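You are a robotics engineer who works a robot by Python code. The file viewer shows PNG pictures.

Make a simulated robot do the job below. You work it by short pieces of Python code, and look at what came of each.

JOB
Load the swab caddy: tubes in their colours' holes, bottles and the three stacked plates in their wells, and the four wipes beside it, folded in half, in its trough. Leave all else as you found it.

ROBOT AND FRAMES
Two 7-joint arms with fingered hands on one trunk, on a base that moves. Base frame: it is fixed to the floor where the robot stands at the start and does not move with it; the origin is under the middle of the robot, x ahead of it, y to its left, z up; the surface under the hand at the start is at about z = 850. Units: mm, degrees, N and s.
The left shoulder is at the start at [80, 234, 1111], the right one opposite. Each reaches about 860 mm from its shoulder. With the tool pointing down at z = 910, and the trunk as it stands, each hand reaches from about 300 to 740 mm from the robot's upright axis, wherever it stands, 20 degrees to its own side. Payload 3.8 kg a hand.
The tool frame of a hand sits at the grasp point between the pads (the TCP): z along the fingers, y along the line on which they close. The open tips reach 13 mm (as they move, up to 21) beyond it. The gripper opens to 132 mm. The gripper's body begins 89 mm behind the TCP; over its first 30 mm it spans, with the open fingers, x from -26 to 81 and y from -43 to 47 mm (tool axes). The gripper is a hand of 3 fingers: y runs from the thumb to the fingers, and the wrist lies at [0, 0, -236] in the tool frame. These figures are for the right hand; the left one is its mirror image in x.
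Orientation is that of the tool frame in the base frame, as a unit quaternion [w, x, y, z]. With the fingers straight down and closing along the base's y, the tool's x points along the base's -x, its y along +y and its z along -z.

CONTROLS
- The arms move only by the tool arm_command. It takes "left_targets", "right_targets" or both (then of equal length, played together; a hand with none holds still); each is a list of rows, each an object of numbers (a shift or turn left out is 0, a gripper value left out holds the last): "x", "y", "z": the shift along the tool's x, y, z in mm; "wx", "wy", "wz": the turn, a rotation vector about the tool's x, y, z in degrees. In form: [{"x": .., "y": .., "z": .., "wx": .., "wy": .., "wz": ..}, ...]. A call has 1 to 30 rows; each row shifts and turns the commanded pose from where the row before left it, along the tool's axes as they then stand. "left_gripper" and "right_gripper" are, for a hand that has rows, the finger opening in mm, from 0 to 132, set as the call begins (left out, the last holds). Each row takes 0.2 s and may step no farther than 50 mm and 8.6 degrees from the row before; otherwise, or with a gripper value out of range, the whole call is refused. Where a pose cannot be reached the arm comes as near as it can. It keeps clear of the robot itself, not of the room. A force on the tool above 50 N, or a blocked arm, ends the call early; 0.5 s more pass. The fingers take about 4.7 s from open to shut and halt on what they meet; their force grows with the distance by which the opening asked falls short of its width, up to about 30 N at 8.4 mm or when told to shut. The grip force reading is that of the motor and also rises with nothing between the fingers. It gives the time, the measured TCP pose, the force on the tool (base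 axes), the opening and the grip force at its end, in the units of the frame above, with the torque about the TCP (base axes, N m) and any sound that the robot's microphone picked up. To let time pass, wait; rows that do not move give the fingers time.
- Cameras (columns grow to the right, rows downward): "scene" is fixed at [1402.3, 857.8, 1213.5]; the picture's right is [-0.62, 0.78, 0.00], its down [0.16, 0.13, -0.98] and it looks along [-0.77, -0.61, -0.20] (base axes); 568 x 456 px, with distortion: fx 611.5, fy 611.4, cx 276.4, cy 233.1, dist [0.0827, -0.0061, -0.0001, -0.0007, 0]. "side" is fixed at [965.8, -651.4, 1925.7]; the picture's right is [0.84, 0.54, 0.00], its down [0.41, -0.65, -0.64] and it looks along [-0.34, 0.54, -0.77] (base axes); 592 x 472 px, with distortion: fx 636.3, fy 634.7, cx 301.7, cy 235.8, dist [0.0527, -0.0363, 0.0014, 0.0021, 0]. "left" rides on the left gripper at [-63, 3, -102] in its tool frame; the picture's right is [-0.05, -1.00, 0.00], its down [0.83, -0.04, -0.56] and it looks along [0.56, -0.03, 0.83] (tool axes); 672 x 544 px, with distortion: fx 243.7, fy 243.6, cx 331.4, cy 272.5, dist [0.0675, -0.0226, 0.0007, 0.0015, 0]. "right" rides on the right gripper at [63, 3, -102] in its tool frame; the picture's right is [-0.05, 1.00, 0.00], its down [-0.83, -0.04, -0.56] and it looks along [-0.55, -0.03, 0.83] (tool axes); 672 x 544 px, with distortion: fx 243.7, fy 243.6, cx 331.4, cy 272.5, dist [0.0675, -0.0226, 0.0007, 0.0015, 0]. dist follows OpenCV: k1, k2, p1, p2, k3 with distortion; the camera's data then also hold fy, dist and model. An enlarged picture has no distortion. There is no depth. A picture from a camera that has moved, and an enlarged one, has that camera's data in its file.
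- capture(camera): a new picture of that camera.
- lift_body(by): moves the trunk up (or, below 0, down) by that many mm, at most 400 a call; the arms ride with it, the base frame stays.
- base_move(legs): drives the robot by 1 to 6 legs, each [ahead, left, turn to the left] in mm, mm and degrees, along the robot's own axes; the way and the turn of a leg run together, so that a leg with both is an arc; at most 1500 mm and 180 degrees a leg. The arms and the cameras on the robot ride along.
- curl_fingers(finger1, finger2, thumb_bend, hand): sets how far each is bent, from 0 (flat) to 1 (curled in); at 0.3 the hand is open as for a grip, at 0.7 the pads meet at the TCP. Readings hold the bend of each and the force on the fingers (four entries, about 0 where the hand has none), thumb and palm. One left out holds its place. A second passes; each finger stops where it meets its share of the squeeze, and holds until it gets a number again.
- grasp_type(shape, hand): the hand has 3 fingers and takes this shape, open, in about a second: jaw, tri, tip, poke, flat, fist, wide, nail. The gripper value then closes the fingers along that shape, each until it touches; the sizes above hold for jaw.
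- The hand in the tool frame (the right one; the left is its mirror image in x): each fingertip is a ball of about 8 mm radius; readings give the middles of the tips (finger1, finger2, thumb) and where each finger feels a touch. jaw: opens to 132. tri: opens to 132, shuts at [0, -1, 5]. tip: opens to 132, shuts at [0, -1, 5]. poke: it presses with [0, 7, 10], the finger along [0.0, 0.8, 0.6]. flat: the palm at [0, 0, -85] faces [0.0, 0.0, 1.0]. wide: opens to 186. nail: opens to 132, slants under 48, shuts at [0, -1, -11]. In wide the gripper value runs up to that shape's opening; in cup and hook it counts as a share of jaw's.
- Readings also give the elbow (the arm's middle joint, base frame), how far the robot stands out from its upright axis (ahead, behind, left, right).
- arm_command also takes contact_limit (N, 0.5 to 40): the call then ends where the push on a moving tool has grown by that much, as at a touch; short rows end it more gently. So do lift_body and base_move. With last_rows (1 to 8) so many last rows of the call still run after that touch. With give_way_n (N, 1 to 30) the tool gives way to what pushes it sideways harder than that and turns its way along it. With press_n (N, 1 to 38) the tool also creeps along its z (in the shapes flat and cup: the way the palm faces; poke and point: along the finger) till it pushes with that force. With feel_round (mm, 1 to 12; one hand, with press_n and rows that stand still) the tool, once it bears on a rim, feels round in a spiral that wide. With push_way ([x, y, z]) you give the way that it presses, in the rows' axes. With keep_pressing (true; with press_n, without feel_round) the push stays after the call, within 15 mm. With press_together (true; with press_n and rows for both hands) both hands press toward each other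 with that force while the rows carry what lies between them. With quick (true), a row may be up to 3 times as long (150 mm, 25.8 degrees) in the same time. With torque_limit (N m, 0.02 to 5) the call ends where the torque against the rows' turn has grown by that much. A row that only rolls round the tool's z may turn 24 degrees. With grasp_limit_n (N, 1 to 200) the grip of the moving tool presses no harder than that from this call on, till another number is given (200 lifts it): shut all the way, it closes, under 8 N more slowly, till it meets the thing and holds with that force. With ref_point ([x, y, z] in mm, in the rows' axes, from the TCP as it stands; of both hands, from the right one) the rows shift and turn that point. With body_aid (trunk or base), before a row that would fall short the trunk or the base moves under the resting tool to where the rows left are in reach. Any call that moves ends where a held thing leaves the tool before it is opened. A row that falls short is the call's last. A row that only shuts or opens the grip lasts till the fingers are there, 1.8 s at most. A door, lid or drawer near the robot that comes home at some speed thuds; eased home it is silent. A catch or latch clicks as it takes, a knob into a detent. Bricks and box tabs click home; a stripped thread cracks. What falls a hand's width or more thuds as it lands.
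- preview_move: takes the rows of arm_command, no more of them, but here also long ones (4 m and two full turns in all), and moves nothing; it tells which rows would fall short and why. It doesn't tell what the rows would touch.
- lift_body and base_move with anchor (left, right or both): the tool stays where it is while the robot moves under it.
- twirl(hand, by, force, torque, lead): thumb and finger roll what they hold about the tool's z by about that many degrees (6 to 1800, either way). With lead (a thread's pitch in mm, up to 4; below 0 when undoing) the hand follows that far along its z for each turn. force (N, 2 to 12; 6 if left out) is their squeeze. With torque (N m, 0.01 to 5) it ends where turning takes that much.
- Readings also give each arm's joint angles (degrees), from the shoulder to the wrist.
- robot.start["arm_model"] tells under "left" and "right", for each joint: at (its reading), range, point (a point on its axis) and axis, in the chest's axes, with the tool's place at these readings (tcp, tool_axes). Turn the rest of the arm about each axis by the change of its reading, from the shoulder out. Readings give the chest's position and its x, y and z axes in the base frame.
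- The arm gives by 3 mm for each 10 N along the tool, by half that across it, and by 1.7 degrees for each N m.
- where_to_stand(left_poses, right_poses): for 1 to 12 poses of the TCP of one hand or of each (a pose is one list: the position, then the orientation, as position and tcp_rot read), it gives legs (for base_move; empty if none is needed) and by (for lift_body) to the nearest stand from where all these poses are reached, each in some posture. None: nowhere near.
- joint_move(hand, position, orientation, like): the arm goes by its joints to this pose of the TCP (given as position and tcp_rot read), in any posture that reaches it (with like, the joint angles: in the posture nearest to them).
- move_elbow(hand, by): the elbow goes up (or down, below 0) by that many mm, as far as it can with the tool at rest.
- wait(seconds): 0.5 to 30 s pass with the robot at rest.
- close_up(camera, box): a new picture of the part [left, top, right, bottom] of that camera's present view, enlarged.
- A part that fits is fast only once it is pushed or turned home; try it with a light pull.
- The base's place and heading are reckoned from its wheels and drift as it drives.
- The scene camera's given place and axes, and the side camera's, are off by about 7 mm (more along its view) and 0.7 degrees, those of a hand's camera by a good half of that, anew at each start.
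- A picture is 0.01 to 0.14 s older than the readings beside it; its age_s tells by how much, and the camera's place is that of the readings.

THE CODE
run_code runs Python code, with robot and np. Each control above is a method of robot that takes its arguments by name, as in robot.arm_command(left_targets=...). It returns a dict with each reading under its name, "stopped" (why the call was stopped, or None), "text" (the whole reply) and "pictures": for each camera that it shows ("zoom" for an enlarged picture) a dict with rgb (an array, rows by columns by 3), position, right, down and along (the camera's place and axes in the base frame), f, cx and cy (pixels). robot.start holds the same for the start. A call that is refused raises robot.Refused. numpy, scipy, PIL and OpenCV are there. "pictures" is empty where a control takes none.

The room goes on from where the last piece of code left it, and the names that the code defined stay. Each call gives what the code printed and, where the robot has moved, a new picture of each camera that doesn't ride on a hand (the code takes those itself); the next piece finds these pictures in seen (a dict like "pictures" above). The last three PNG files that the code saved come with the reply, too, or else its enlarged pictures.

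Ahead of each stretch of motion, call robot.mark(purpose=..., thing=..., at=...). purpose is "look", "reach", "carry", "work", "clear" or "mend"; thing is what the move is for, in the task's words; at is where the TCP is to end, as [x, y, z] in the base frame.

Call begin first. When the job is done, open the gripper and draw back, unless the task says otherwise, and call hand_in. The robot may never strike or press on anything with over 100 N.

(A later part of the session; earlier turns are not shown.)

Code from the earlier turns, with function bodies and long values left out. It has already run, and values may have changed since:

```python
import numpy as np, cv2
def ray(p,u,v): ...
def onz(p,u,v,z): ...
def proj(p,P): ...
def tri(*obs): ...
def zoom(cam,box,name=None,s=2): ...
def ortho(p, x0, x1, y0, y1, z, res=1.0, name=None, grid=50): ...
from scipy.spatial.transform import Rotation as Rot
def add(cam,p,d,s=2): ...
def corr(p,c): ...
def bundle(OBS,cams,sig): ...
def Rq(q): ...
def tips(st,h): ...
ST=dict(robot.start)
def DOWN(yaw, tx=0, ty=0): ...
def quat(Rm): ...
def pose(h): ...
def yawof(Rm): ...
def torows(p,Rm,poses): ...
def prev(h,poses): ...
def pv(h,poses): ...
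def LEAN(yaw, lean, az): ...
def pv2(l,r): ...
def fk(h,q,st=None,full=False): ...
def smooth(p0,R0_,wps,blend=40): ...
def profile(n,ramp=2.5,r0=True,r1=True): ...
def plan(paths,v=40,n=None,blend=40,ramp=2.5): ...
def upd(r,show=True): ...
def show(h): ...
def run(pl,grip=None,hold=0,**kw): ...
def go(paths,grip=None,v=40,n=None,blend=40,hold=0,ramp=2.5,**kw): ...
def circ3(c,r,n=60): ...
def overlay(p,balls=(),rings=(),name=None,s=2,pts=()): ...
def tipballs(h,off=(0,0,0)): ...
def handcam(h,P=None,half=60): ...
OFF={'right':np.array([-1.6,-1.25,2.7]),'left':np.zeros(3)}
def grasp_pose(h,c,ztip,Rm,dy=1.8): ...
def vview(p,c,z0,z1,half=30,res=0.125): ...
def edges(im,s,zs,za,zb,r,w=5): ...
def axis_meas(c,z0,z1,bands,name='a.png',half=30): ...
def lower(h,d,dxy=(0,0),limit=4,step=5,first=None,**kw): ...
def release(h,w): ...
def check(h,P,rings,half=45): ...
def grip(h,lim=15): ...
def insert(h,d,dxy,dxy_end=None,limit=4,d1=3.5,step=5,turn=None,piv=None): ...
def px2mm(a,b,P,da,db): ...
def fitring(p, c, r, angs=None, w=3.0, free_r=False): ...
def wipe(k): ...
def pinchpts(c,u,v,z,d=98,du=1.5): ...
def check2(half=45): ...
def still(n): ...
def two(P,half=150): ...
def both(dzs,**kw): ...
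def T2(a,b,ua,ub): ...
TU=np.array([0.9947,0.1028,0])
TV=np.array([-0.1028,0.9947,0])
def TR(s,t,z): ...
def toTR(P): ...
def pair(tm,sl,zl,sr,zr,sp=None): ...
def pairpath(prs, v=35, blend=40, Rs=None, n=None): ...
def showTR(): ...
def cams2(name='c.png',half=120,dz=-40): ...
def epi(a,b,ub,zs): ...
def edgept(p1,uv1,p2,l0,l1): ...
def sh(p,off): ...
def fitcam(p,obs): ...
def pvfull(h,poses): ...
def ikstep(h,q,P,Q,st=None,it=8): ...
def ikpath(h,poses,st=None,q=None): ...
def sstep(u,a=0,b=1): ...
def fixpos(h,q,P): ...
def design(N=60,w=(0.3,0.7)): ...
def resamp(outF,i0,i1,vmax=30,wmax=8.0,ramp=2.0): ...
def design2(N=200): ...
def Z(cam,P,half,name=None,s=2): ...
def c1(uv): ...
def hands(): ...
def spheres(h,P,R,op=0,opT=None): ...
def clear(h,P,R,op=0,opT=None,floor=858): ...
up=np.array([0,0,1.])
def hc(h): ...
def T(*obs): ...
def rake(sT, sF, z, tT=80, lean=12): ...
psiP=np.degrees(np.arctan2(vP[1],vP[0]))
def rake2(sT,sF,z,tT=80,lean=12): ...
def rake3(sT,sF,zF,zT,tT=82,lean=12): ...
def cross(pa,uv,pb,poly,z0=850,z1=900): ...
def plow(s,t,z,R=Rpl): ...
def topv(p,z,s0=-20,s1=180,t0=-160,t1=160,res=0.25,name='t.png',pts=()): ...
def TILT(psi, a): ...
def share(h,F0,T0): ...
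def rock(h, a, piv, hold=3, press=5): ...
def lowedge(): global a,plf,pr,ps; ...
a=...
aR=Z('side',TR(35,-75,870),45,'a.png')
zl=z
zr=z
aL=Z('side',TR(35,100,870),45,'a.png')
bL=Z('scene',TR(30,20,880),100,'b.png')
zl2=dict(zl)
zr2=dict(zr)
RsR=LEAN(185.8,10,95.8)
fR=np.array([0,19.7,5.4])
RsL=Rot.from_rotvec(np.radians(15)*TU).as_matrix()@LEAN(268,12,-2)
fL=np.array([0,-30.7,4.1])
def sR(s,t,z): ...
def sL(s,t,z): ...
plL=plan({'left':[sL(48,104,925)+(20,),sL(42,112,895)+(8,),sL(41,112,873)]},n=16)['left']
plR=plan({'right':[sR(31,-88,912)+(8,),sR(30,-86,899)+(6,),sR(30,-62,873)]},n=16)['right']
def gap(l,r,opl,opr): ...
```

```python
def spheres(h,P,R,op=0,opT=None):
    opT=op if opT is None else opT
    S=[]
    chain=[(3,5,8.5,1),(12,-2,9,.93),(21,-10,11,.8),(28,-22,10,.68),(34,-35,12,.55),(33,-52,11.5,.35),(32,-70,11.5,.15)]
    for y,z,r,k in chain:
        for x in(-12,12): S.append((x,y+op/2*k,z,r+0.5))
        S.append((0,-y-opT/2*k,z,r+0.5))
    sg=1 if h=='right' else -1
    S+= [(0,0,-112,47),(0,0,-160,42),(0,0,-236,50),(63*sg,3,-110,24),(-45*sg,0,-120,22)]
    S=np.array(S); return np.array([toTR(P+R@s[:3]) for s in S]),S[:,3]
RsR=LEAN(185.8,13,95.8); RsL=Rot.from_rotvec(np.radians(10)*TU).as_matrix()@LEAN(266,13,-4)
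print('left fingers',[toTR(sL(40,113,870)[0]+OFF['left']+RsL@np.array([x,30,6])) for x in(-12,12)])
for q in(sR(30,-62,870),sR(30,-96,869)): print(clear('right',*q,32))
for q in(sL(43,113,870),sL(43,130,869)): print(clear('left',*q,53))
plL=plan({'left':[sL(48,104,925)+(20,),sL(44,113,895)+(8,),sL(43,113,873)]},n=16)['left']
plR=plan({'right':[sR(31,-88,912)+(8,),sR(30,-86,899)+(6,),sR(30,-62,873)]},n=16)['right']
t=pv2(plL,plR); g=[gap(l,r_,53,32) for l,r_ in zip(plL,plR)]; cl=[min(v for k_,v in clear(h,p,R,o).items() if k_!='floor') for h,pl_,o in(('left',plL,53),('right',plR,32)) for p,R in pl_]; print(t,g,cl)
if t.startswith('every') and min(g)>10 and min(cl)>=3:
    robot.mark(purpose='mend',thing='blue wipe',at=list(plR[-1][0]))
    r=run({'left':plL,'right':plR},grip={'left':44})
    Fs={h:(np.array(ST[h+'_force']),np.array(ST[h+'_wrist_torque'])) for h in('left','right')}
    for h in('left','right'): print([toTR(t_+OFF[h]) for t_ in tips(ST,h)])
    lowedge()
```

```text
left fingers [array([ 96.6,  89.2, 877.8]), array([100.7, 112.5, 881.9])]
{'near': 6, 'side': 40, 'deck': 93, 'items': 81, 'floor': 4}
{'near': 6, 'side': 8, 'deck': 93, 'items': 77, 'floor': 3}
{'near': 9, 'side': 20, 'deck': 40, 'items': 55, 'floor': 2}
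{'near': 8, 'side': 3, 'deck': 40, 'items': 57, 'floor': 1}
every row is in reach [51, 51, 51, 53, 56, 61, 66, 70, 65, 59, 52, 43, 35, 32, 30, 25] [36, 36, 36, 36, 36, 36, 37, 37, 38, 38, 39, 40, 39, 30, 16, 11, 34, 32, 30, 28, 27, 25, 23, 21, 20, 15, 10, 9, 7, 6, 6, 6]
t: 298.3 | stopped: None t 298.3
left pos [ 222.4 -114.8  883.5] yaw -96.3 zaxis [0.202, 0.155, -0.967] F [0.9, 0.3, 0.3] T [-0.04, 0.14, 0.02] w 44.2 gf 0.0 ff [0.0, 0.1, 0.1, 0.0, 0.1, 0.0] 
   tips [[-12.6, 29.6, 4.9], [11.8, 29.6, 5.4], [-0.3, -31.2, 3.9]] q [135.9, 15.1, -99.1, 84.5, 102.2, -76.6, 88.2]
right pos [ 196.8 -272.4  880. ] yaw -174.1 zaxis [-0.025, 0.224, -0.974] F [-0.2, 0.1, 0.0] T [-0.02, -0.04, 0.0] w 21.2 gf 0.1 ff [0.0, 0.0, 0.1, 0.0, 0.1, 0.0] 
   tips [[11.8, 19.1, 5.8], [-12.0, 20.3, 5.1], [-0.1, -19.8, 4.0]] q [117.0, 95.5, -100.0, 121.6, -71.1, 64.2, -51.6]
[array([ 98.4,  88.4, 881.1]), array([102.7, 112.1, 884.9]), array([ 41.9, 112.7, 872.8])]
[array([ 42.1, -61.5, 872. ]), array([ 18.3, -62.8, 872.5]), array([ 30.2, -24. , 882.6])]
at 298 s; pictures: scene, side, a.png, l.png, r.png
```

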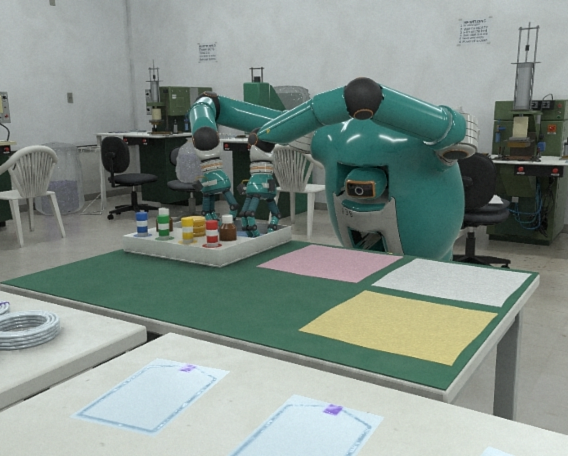

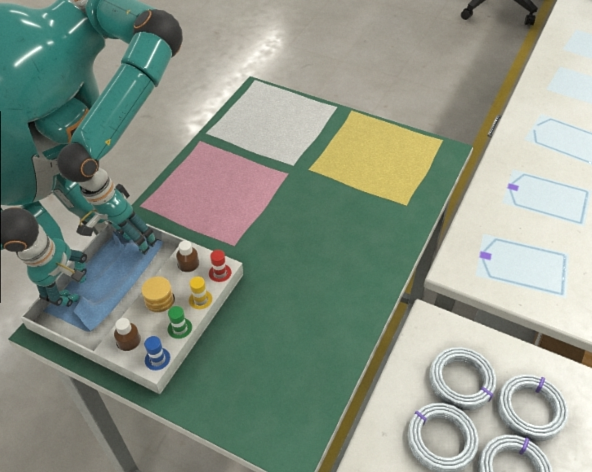

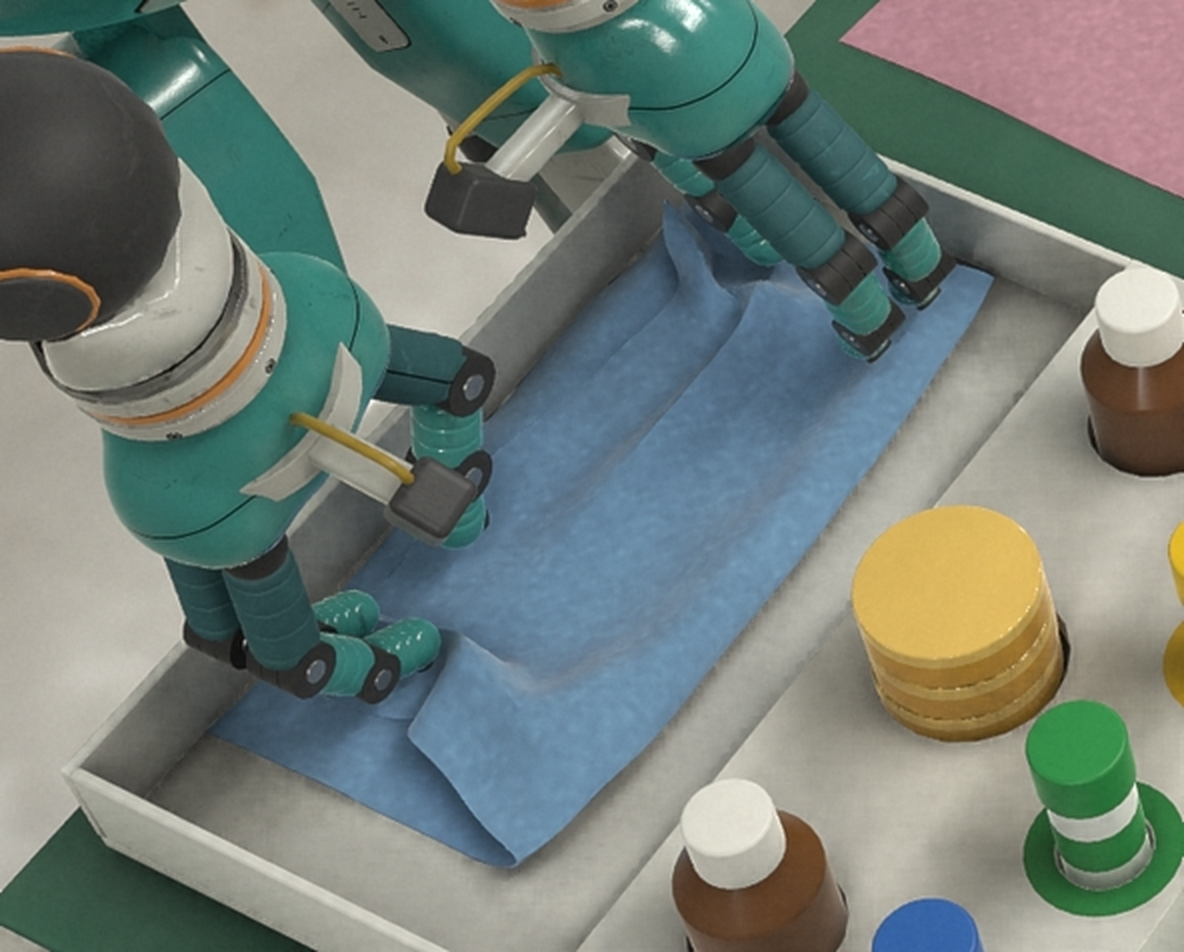

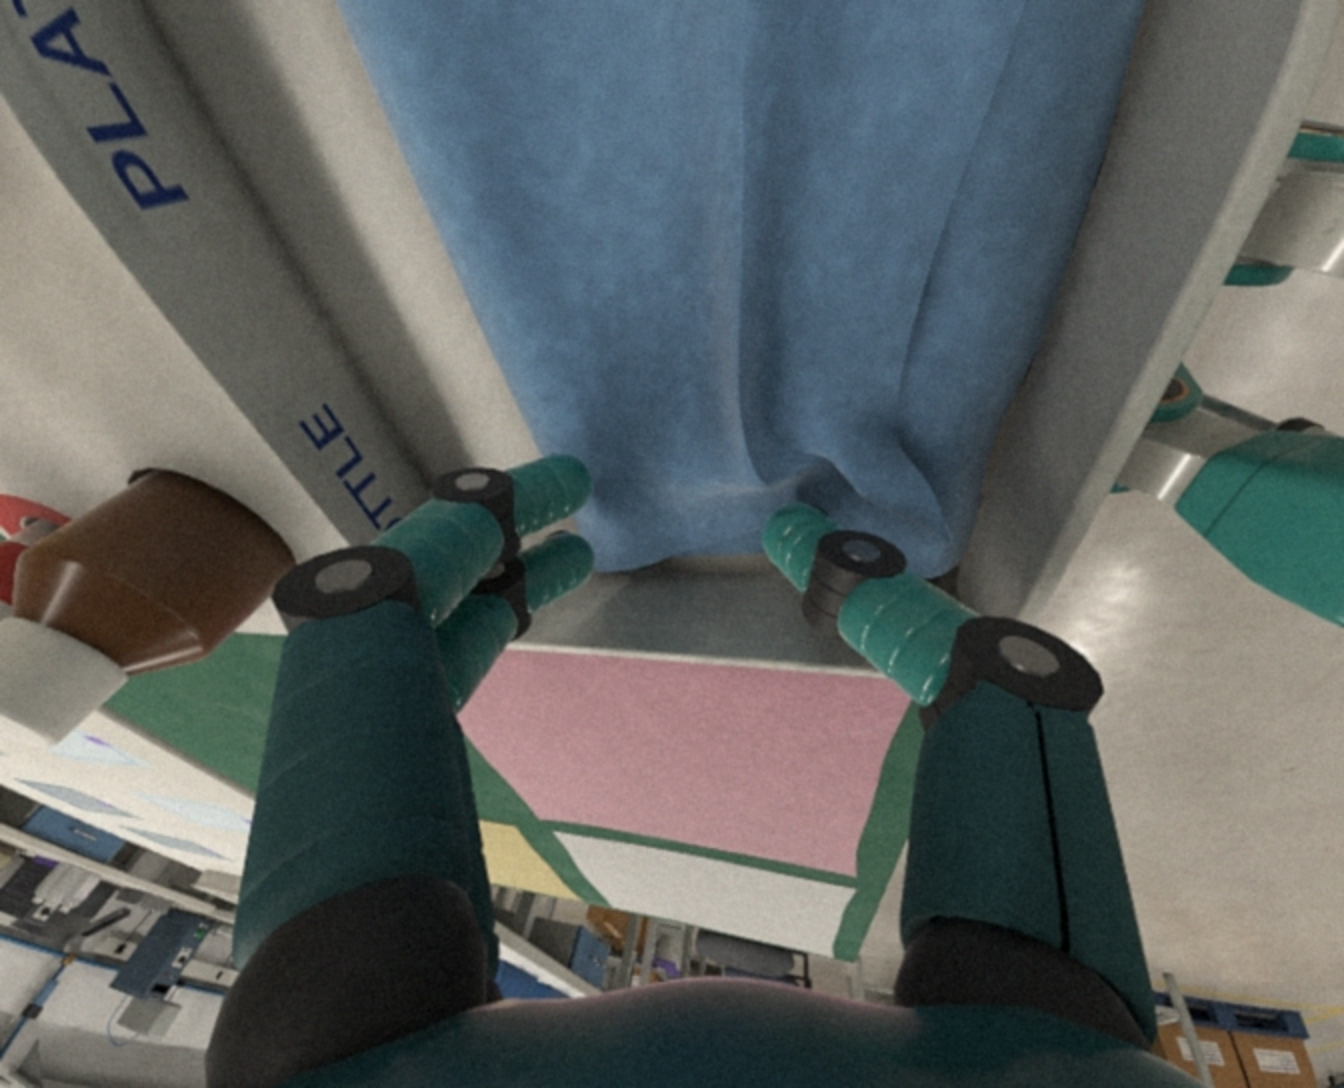

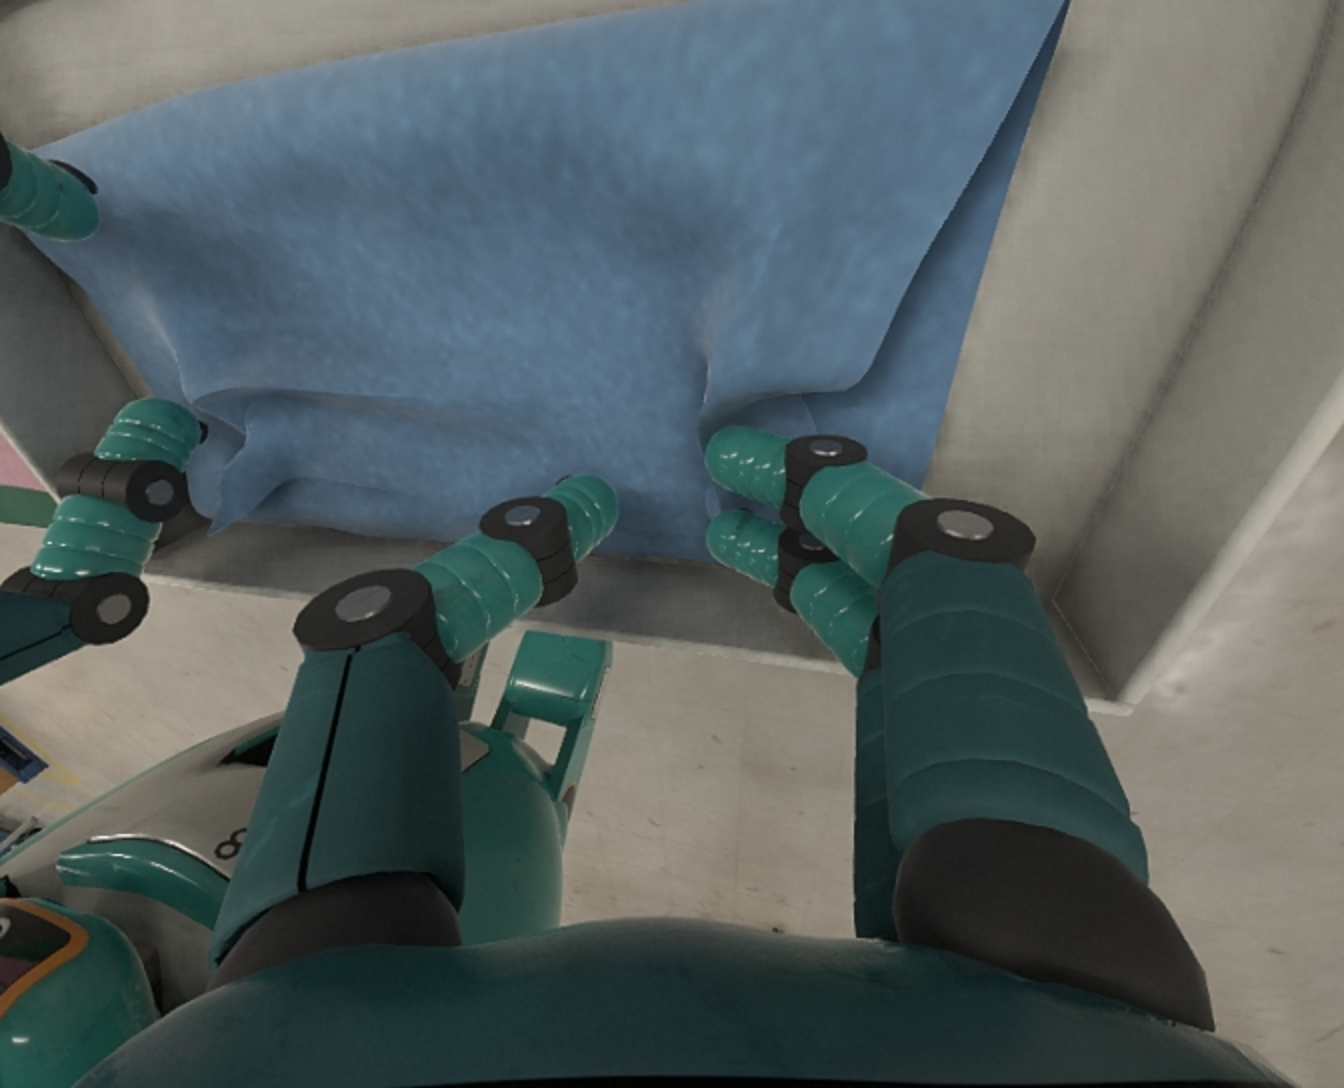

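```python
r=upd(robot.arm_command(left_targets=still(6),right_targets=still(6),press_n=2.5))
for h in('left','right'): show(h); share(h,*Fs[h])
pL,RL=pose('left'); pR,RR=pose('right'); us=profile(7,1.5)[0]
robot.mark(purpose='mend',thing='blue wipe',at=list(pR-TV*34))
r=run({'left':[(pL+(TV*18-TU*3)*u,RL) for u in us],'right':[(pR-TV*34*u,RR) for u in us]},press_n=2.5)
for h in('left','right'): print([toTR(t_+OFF[h]) for t_ in tips(ST,h)])
lowedge()
```

```text
t: 299.7 | stopped: None t 299.7
left pos [ 223.6 -113.3  878.7] yaw -96.3 zaxis [0.202, 0.155, -0.967] F [-0.5, 0.1, 3.8] T [-0.03, 0.17, 0.01] w 44.2 gf 0.1 ff [0.1, 0.1, 0.1, 0.1, 0.0, 0.0] 
   tips [[-12.6, 29.6, 4.9], [11.8, 29.6, 5.4], [-0.3, -31.2, 3.9]] q [135.3, 15.1, -99.4, 84.5, 101.7, -76.2, 88.2]
left F tool [ 0.3 -0.7 -3.7] acts at x,y 0.2 -5.3 tips y [29.6, 29.6, -31.2]
right pos [ 196.5 -271.1  876. ] yaw -174.1 zaxis [-0.023, 0.224, -0.974] F [-0.1, -0.1, 0.6] T [-0.02, -0.03, 0.0] w 20.9 gf 0.0 ff [0.1, 0.0, 0.1, 0.0, 0.0, 0.1] 
   tips [[12.3, 19.7, 5.5], [-11.4, 18.5, 5.2], [-0.1, -19.8, 4.0]] q [116.4, 95.2, -100.2, 121.7, -71.6, 63.5, -51.3]
right F tool [ 0.1  0.1 -0.6] acts at x,y -17.0 -3.0 tips y [19.7, 18.5, -19.8]
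t: 301.6 | stopped: None t 301.6
left pos [218.7 -96.2 879.2] yaw -96.3 zaxis [0.201, 0.154, -0.967] F [1.5, -0.4, 2.8] T [-0.06, 0.25, 0.04] w 45.3 gf 0.1 ff [0.0, 0.0, 0.0, 0.0, 0.0, 0.0] 
   tips [[-12.6, 29.6, 4.9], [11.8, 29.6, 5.4], [0.3, -31.4, 4.3]] q [135.4, 18.1, -99.6, 89.3, 100.8, -75.6, 90.0]
right pos [ 200.5 -303.   872.7] yaw -174.1 zaxis [-0.021, 0.224, -0.974] F [0.1, 3.0, 5.6] T [-0.13, 0.04, 0.0] w 20.9 gf 0.1 ff [0.1, 0.0, 0.0, 0.0, 0.1, 0.0] 
   tips [[11.7, 17.7, 4.1], [-12.2, 17.9, 5.0], [-0.1, -19.8, 4.0]] q [114.4, 98.3, -99.9, 118.8, -70.4, 64.3, -57.9]
[array([ 96.6, 107.2, 876.8]), array([101. , 131. , 880.5]), array([ 40.1, 132.3, 868.3])]
[array([ 42.6, -91.3, 866.7]), array([ 18.7, -91.3, 865.8]), array([ 30.8, -54.8, 875.3])]
at 302 s; pictures: scene, side, a.png, l.png, r.png
```

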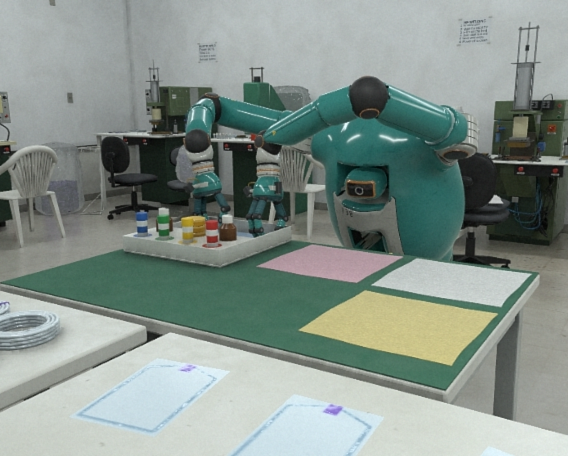

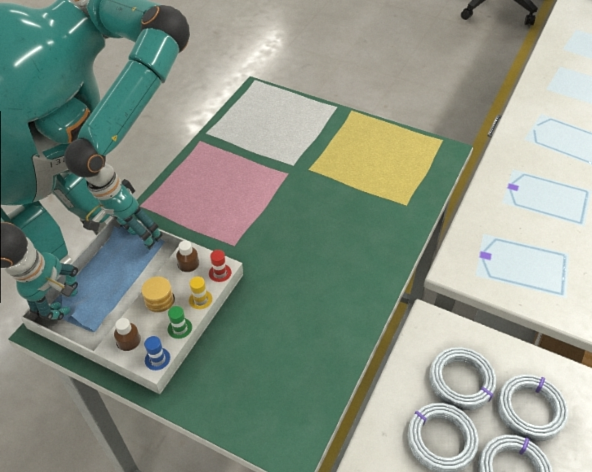

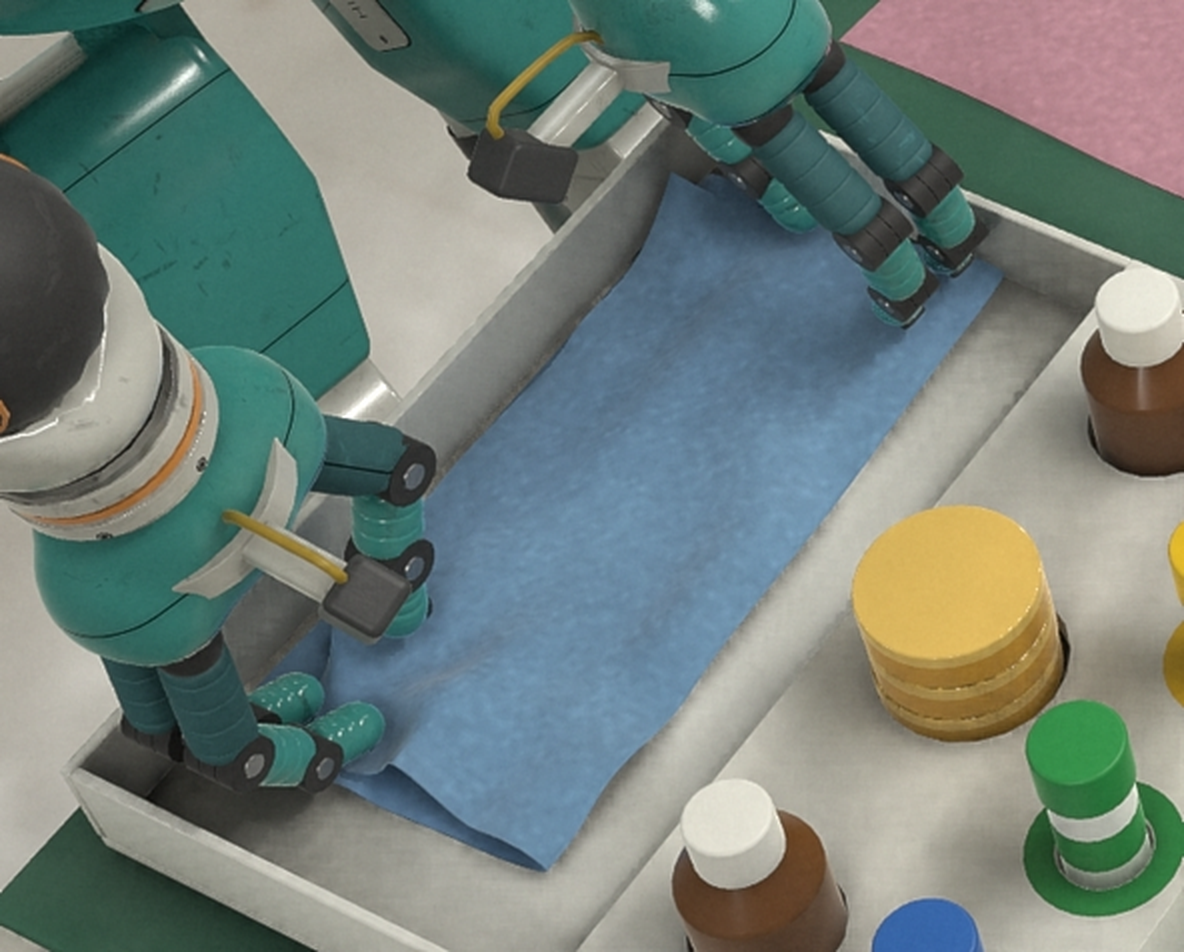

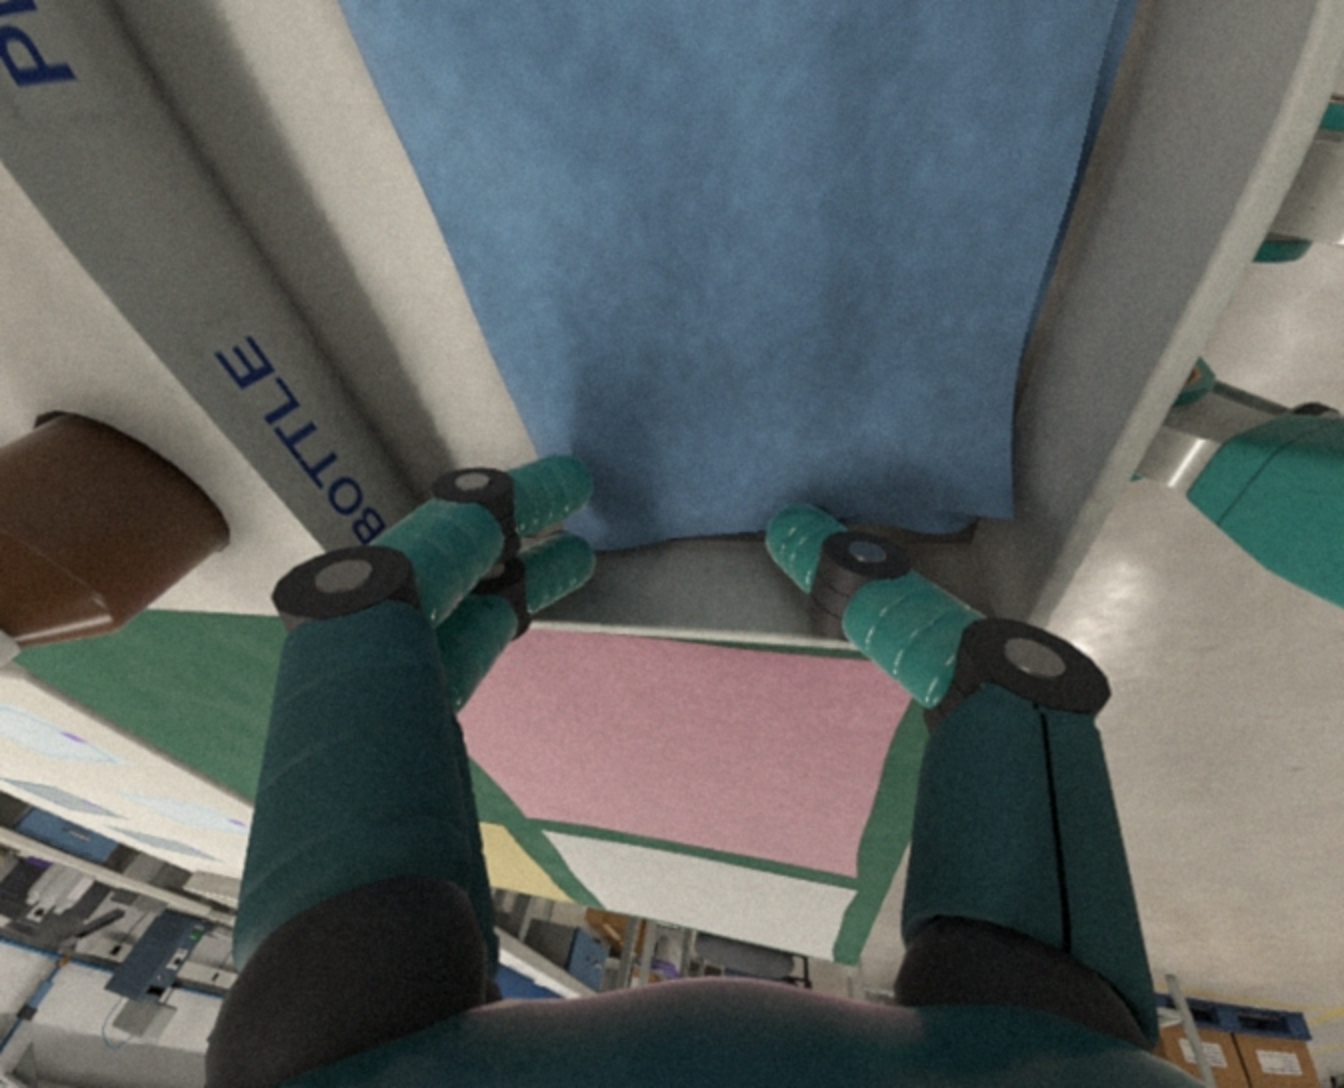

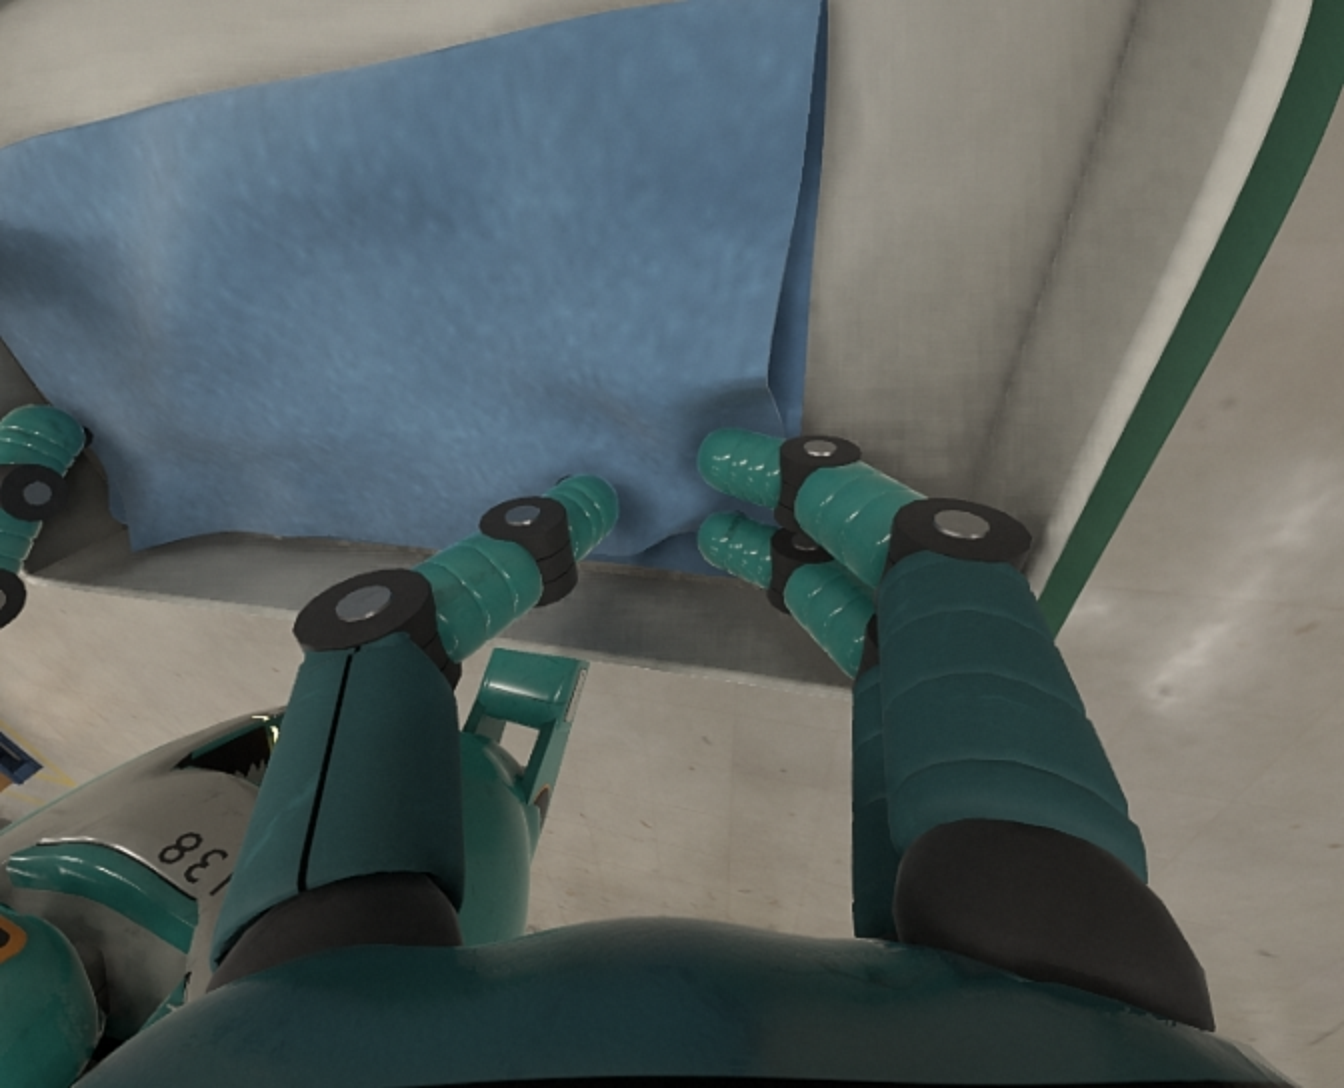

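```python
OFF['right']=np.array([-2.5,-0.5,2.5]); OFF['left']=np.array([-1.,-4.5,-1.])
cP,uP,vP=wipe('P'); ppP=pinchpts(cP,uP,vP,880,d=98,du=0); RLp=DOWN(psiP+180); RRp=DOWN(psiP)
pL,RL=pose('left'); pR,RR=pose('right')
plL=plan({'left':[(pL+up*55-TV*4,RL,25),(ppP['left']+[0,-50,50],RLp,45),(ppP['left'],RLp)]},n=17)['left']
plR=plan({'right':[(pR+up*55+TV*4,LEAN(180,10,96),25),(ppP['right']+[0,-60,60],DOWN(110),45),(ppP['right'],RRp)]},n=19)['right']; plL+=[plL[-1]]*2
t=pv2(plL,plR); g=[gap(l,r_,53,53) for l,r_ in zip(plL,plR)]; cl=[min(v for k_,v in clear(h,p,R,o).items() if k_!='floor') for h,pl_,o in(('left',plL,53),('right',plR,45)) for p,R in pl_]; print(t,g,cl)
if t.startswith('every') and min(g)>10 and min(cl)>=1:
    robot.mark(purpose='reach',thing='pink wipe',at=list(ppP['right']))
    r=run({'left':plL,'right':plR},grip={'left':45,'right':45},hold=1)
    a=Z('side',TR(70,0,880),150,'a.png'); ps=hands()
```

```text
every row is in reach [62, 56, 49, 63, 69, 75, 82, 87, 91, 95, 97, 97, 99, 102, 109, 93, 70, 50, 43] [2, 7, 18, 23, 31, 42, 62, 84, 107, 131, 156, 175, 191, 202, 209, 214, 217, 217, 217, 5, 8, 24, 28, 32, 36, 40, 45, 51, 55, 45, 36, 33, 32, 29, 27, 42, 56, 64]
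t: 306.1 | stopped: None t 306.1
left pos [239.5 216.9 882.1] yaw -84.4 zaxis [0.008, 0.003, -1.0] F [0.3, 0.1, 0.3] T [0.0, 0.04, 0.0] w 43.9 gf 0.1 ff [0.1, 0.0, 0.0, 0.1, 0.1, 0.0] 
   tips [[-12.6, 29.6, 4.9], [11.8, 29.6, 5.4], [0.3, -31.4, 4.3]] q [123.9, 75.4, -102.4, 115.5, 101.1, -70.8, 67.2]
right pos [259.8  16.3 874.1] yaw 95.4 zaxis [-0.001, -0.004, -1.0] F [-0.7, -0.2, 0.1] T [0.04, -0.13, 0.0] w 44.6 gf 0.1 ff [0.0, 0.1, 0.0, 0.2, 0.0, 0.1] 
   tips [[12.1, 31.4, 5.4], [-11.3, 29.9, 6.5], [-0.2, -32.2, 3.8]] q [129.4, 36.4, -101.3, 92.1, -70.7, 68.7, 71.3]
at 306 s; pictures: scene, side, a.png, l.png, r.png
```

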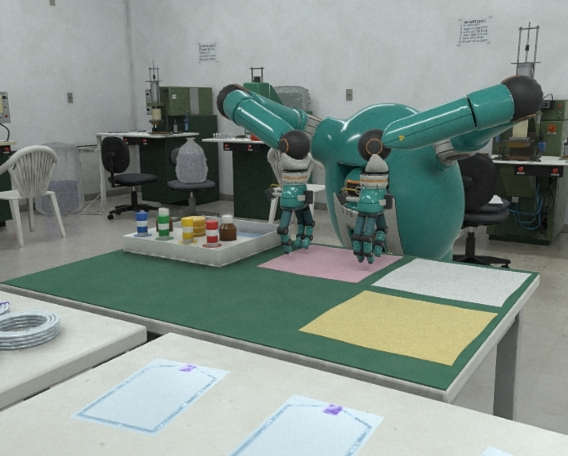

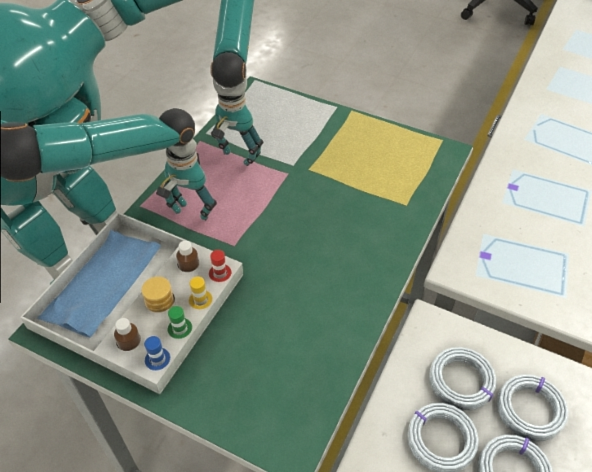

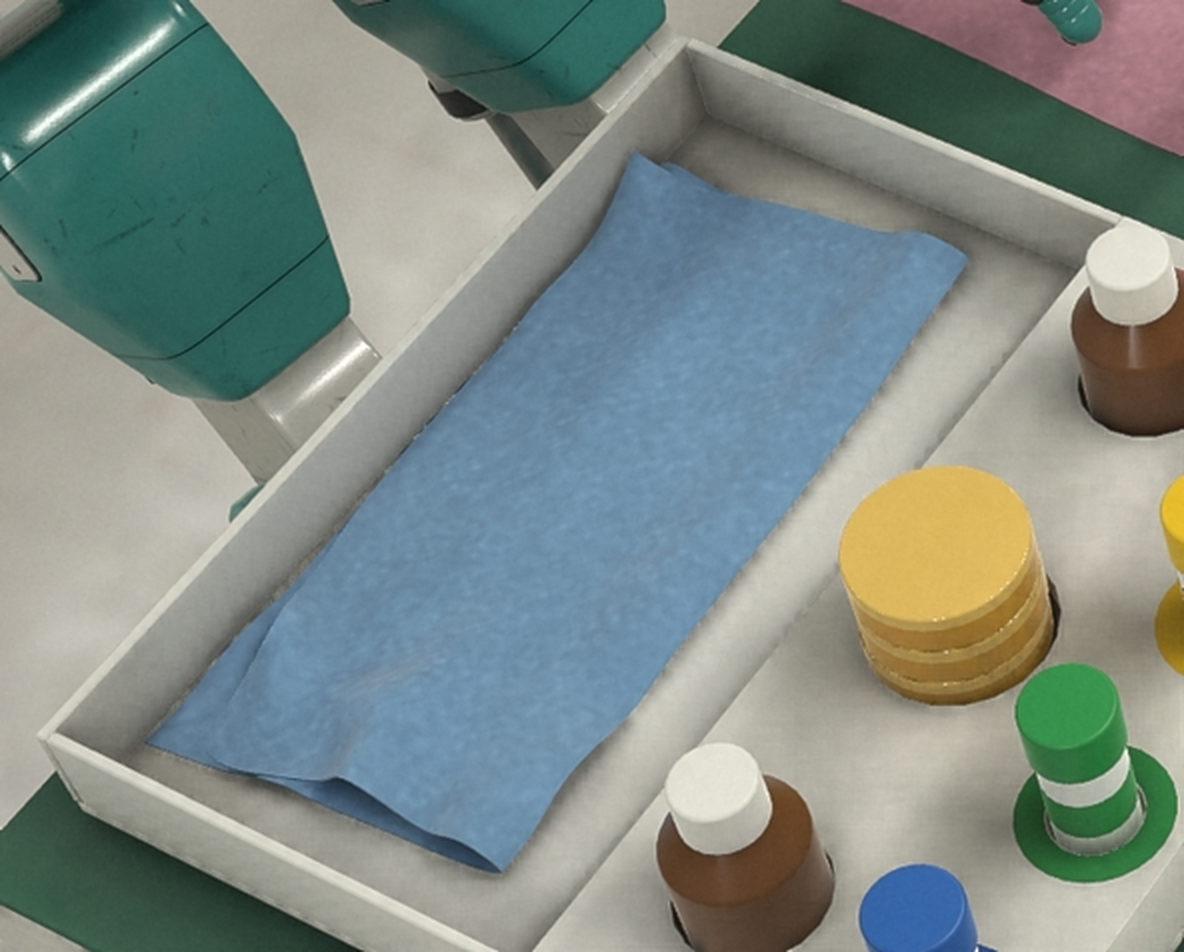

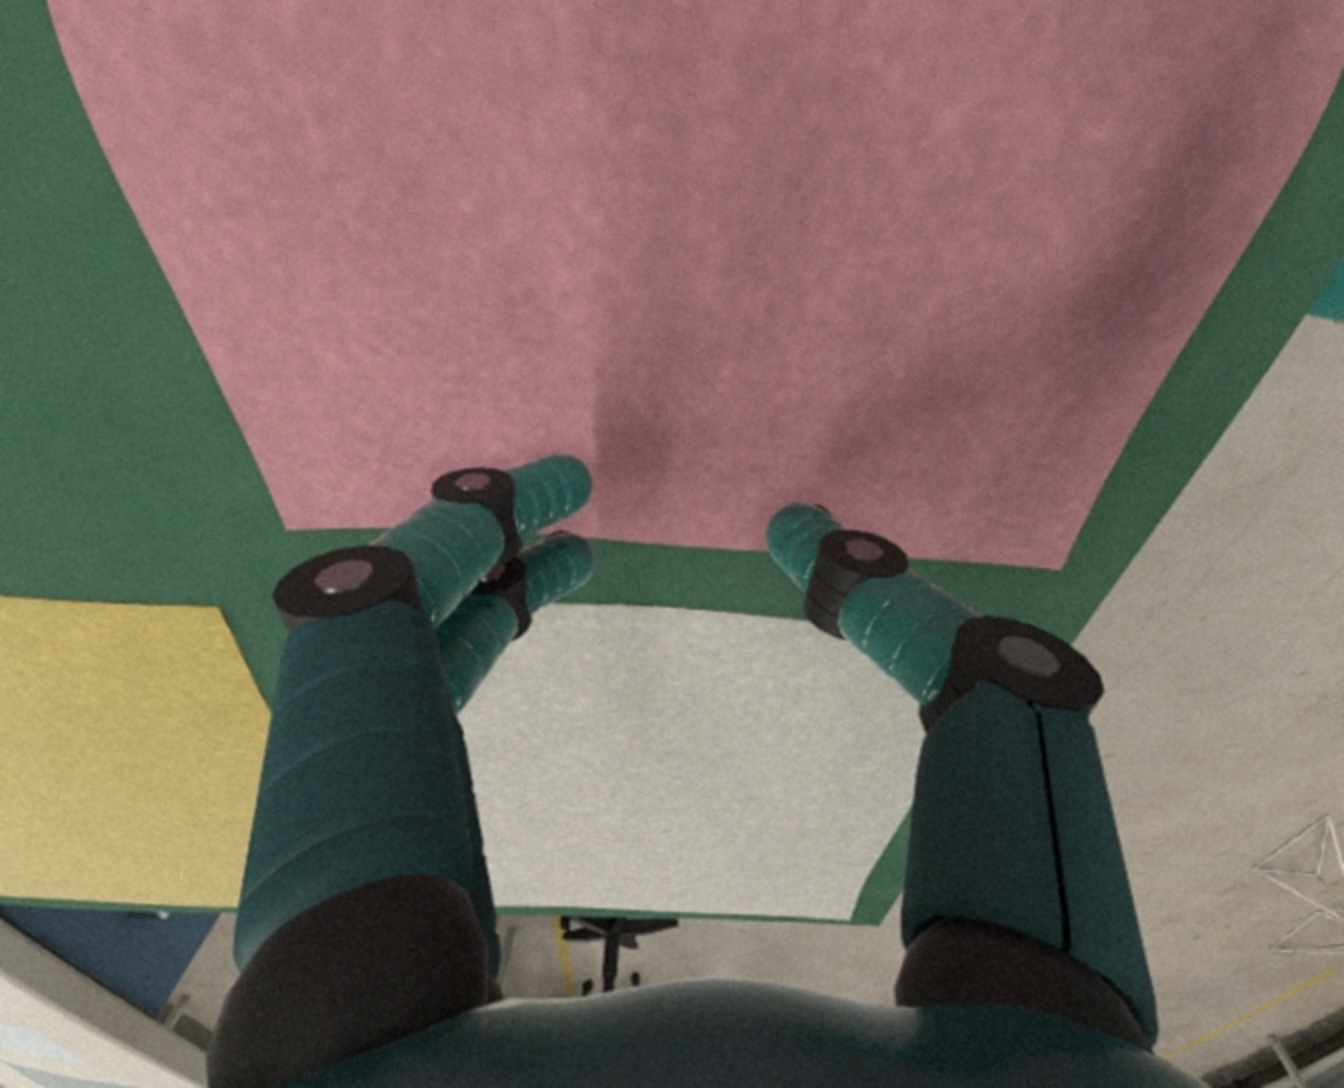

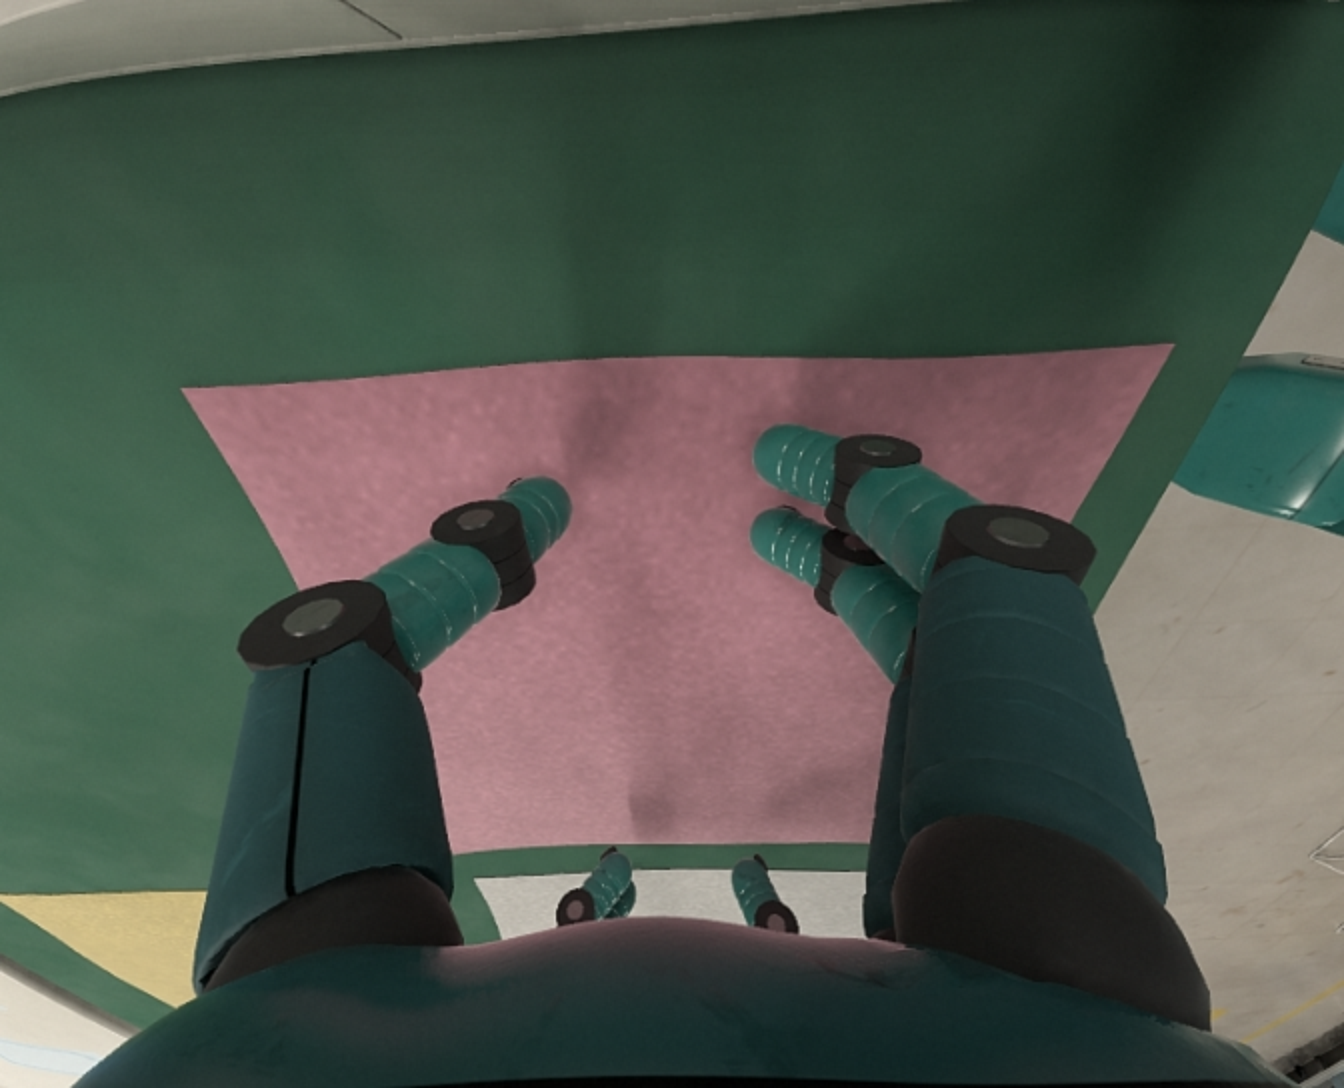

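```python
ps=hands(); plf,pr=hc('left'),hc('right')
cP,uP,vP=wipe('P'); print(cP,uP,vP)
for h,p,uvs in (('left',plf,[(286,529),(1062,570)]),('right',pr,[(180,388),(1175,344)])):
    Q=[onz(p,*c1(uv),850.5) for uv in uvs]
    print(h,[np.round(q,1) for q in Q],'len',np.linalg.norm(Q[0]-Q[1]))
    mid=(Q[0]+Q[1])/2
    tp=tips(ST,h)+OFF[h]
    print(' edge u,v',[(round(float((q-cP)[:2]@uP[:2]),1),round(float((q-cP)[:2]@vP[:2]),1)) for q in Q])
    print(' tips u,v,z',[(round(float((q-cP)[:2]@uP[:2]),1),round(float((q-cP)[:2]@vP[:2]),1),round(q[2],1)) for q in tp])
    show(h)
print(ST.keys())
```

```text
[248.5 114.4 849.7] [1.  0.1 0. ] [-0.1  1.   0. ]
left [array([354. , 250.3, 850.5]), array([107.9, 227.4, 850.5])] len 247.25500511175514
 edge u,v [(117.8, 125.4), (-129.5, 125.6)]
 tips u,v,z [(28.9, 86.0, np.float64(876.4)), (28.8, 110.4, np.float64(876.0)), (-32.2, 98.7, np.float64(876.5))]
left pos [239.5 216.9 882.1] yaw -84.4 zaxis [0.008, 0.003, -1.0] F [0.3, 0.1, 0.3] T [0.0, 0.04, 0.0] w 43.9 gf 0.1 ff [0.1, 0.0, 0.0, 0.1, 0.1, 0.0] 
   tips [[-12.6, 29.6, 4.9], [11.8, 29.6, 5.4], [0.3, -31.4, 4.3]] q [123.9, 75.4, -102.4, 115.5, 101.1, -70.8, 67.2]
right [array([379.7,  -3.1, 850.5]), array([136.3, -23.6, 850.5])] len 244.33210218531278
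 edge u,v [(119.7, -129.2), (-124.7, -126.9)]
 tips u,v,z [(-31.9, -111.1, np.float64(871.3)), (-30.4, -87.8, np.float64(870.1)), (31.7, -98.8, np.float64(872.7))]
right pos [259.8  16.3 874.1] yaw 95.4 zaxis [-0.001, -0.004, -1.0] F [-0.7, -0.2, 0.1] T [0.04, -0.13, 0.0] w 44.6 gf 0.1 ff [0.0, 0.1, 0.0, 0.2, 0.0, 0.1] 
   tips [[12.1, 31.4, 5.4], [-11.3, 29.9, 6.5], [-0.2, -32.2, 3.8]] q [129.4, 36.4, -101.3, 92.1, -70.7, 68.7, 71.3]
dict_keys(['stopped', 'text', 't', 'left_position', 'left_tcp_rot', 'left_force', 'left_wrist_torque', 'left_gripper_width', 'left_grasp_force', 'left_shape', 'left_bend', 'left_finger forces', 'left_fingertips', 'left_joint angles', 'left_elbow', 'right_position', 'right_tcp_rot', 'right_force', 'right_wrist_torque', 'right_gripper_width', 'right_grasp_force', 'right_shape', 'right_bend', 'right_finger forces', 'right_fingertips', 'right_joint angles', 'right_elbow', 'trunk travel left (down, up)', 'robot x, y, heading', 'stands out', 'chest position', 'chest axes', 'pictures', 'arm_model', "right joints allow a turn about the tool's z of", 'left_mean force', 'right_mean force', 'right_touch', 'stopped in row 9 (right hand)', 'stopped in row 10 (right hand)', "left joints allow a turn about the tool's z of", 'left_touch', 'stopped in row 10 (left hand)', 'stopped in row 5 (right hand)', 'stopped in row 6 (right hand)', 'a touch in row 8; it went on from row 10'])
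at 306 s; pictures: l.png, r.png
```

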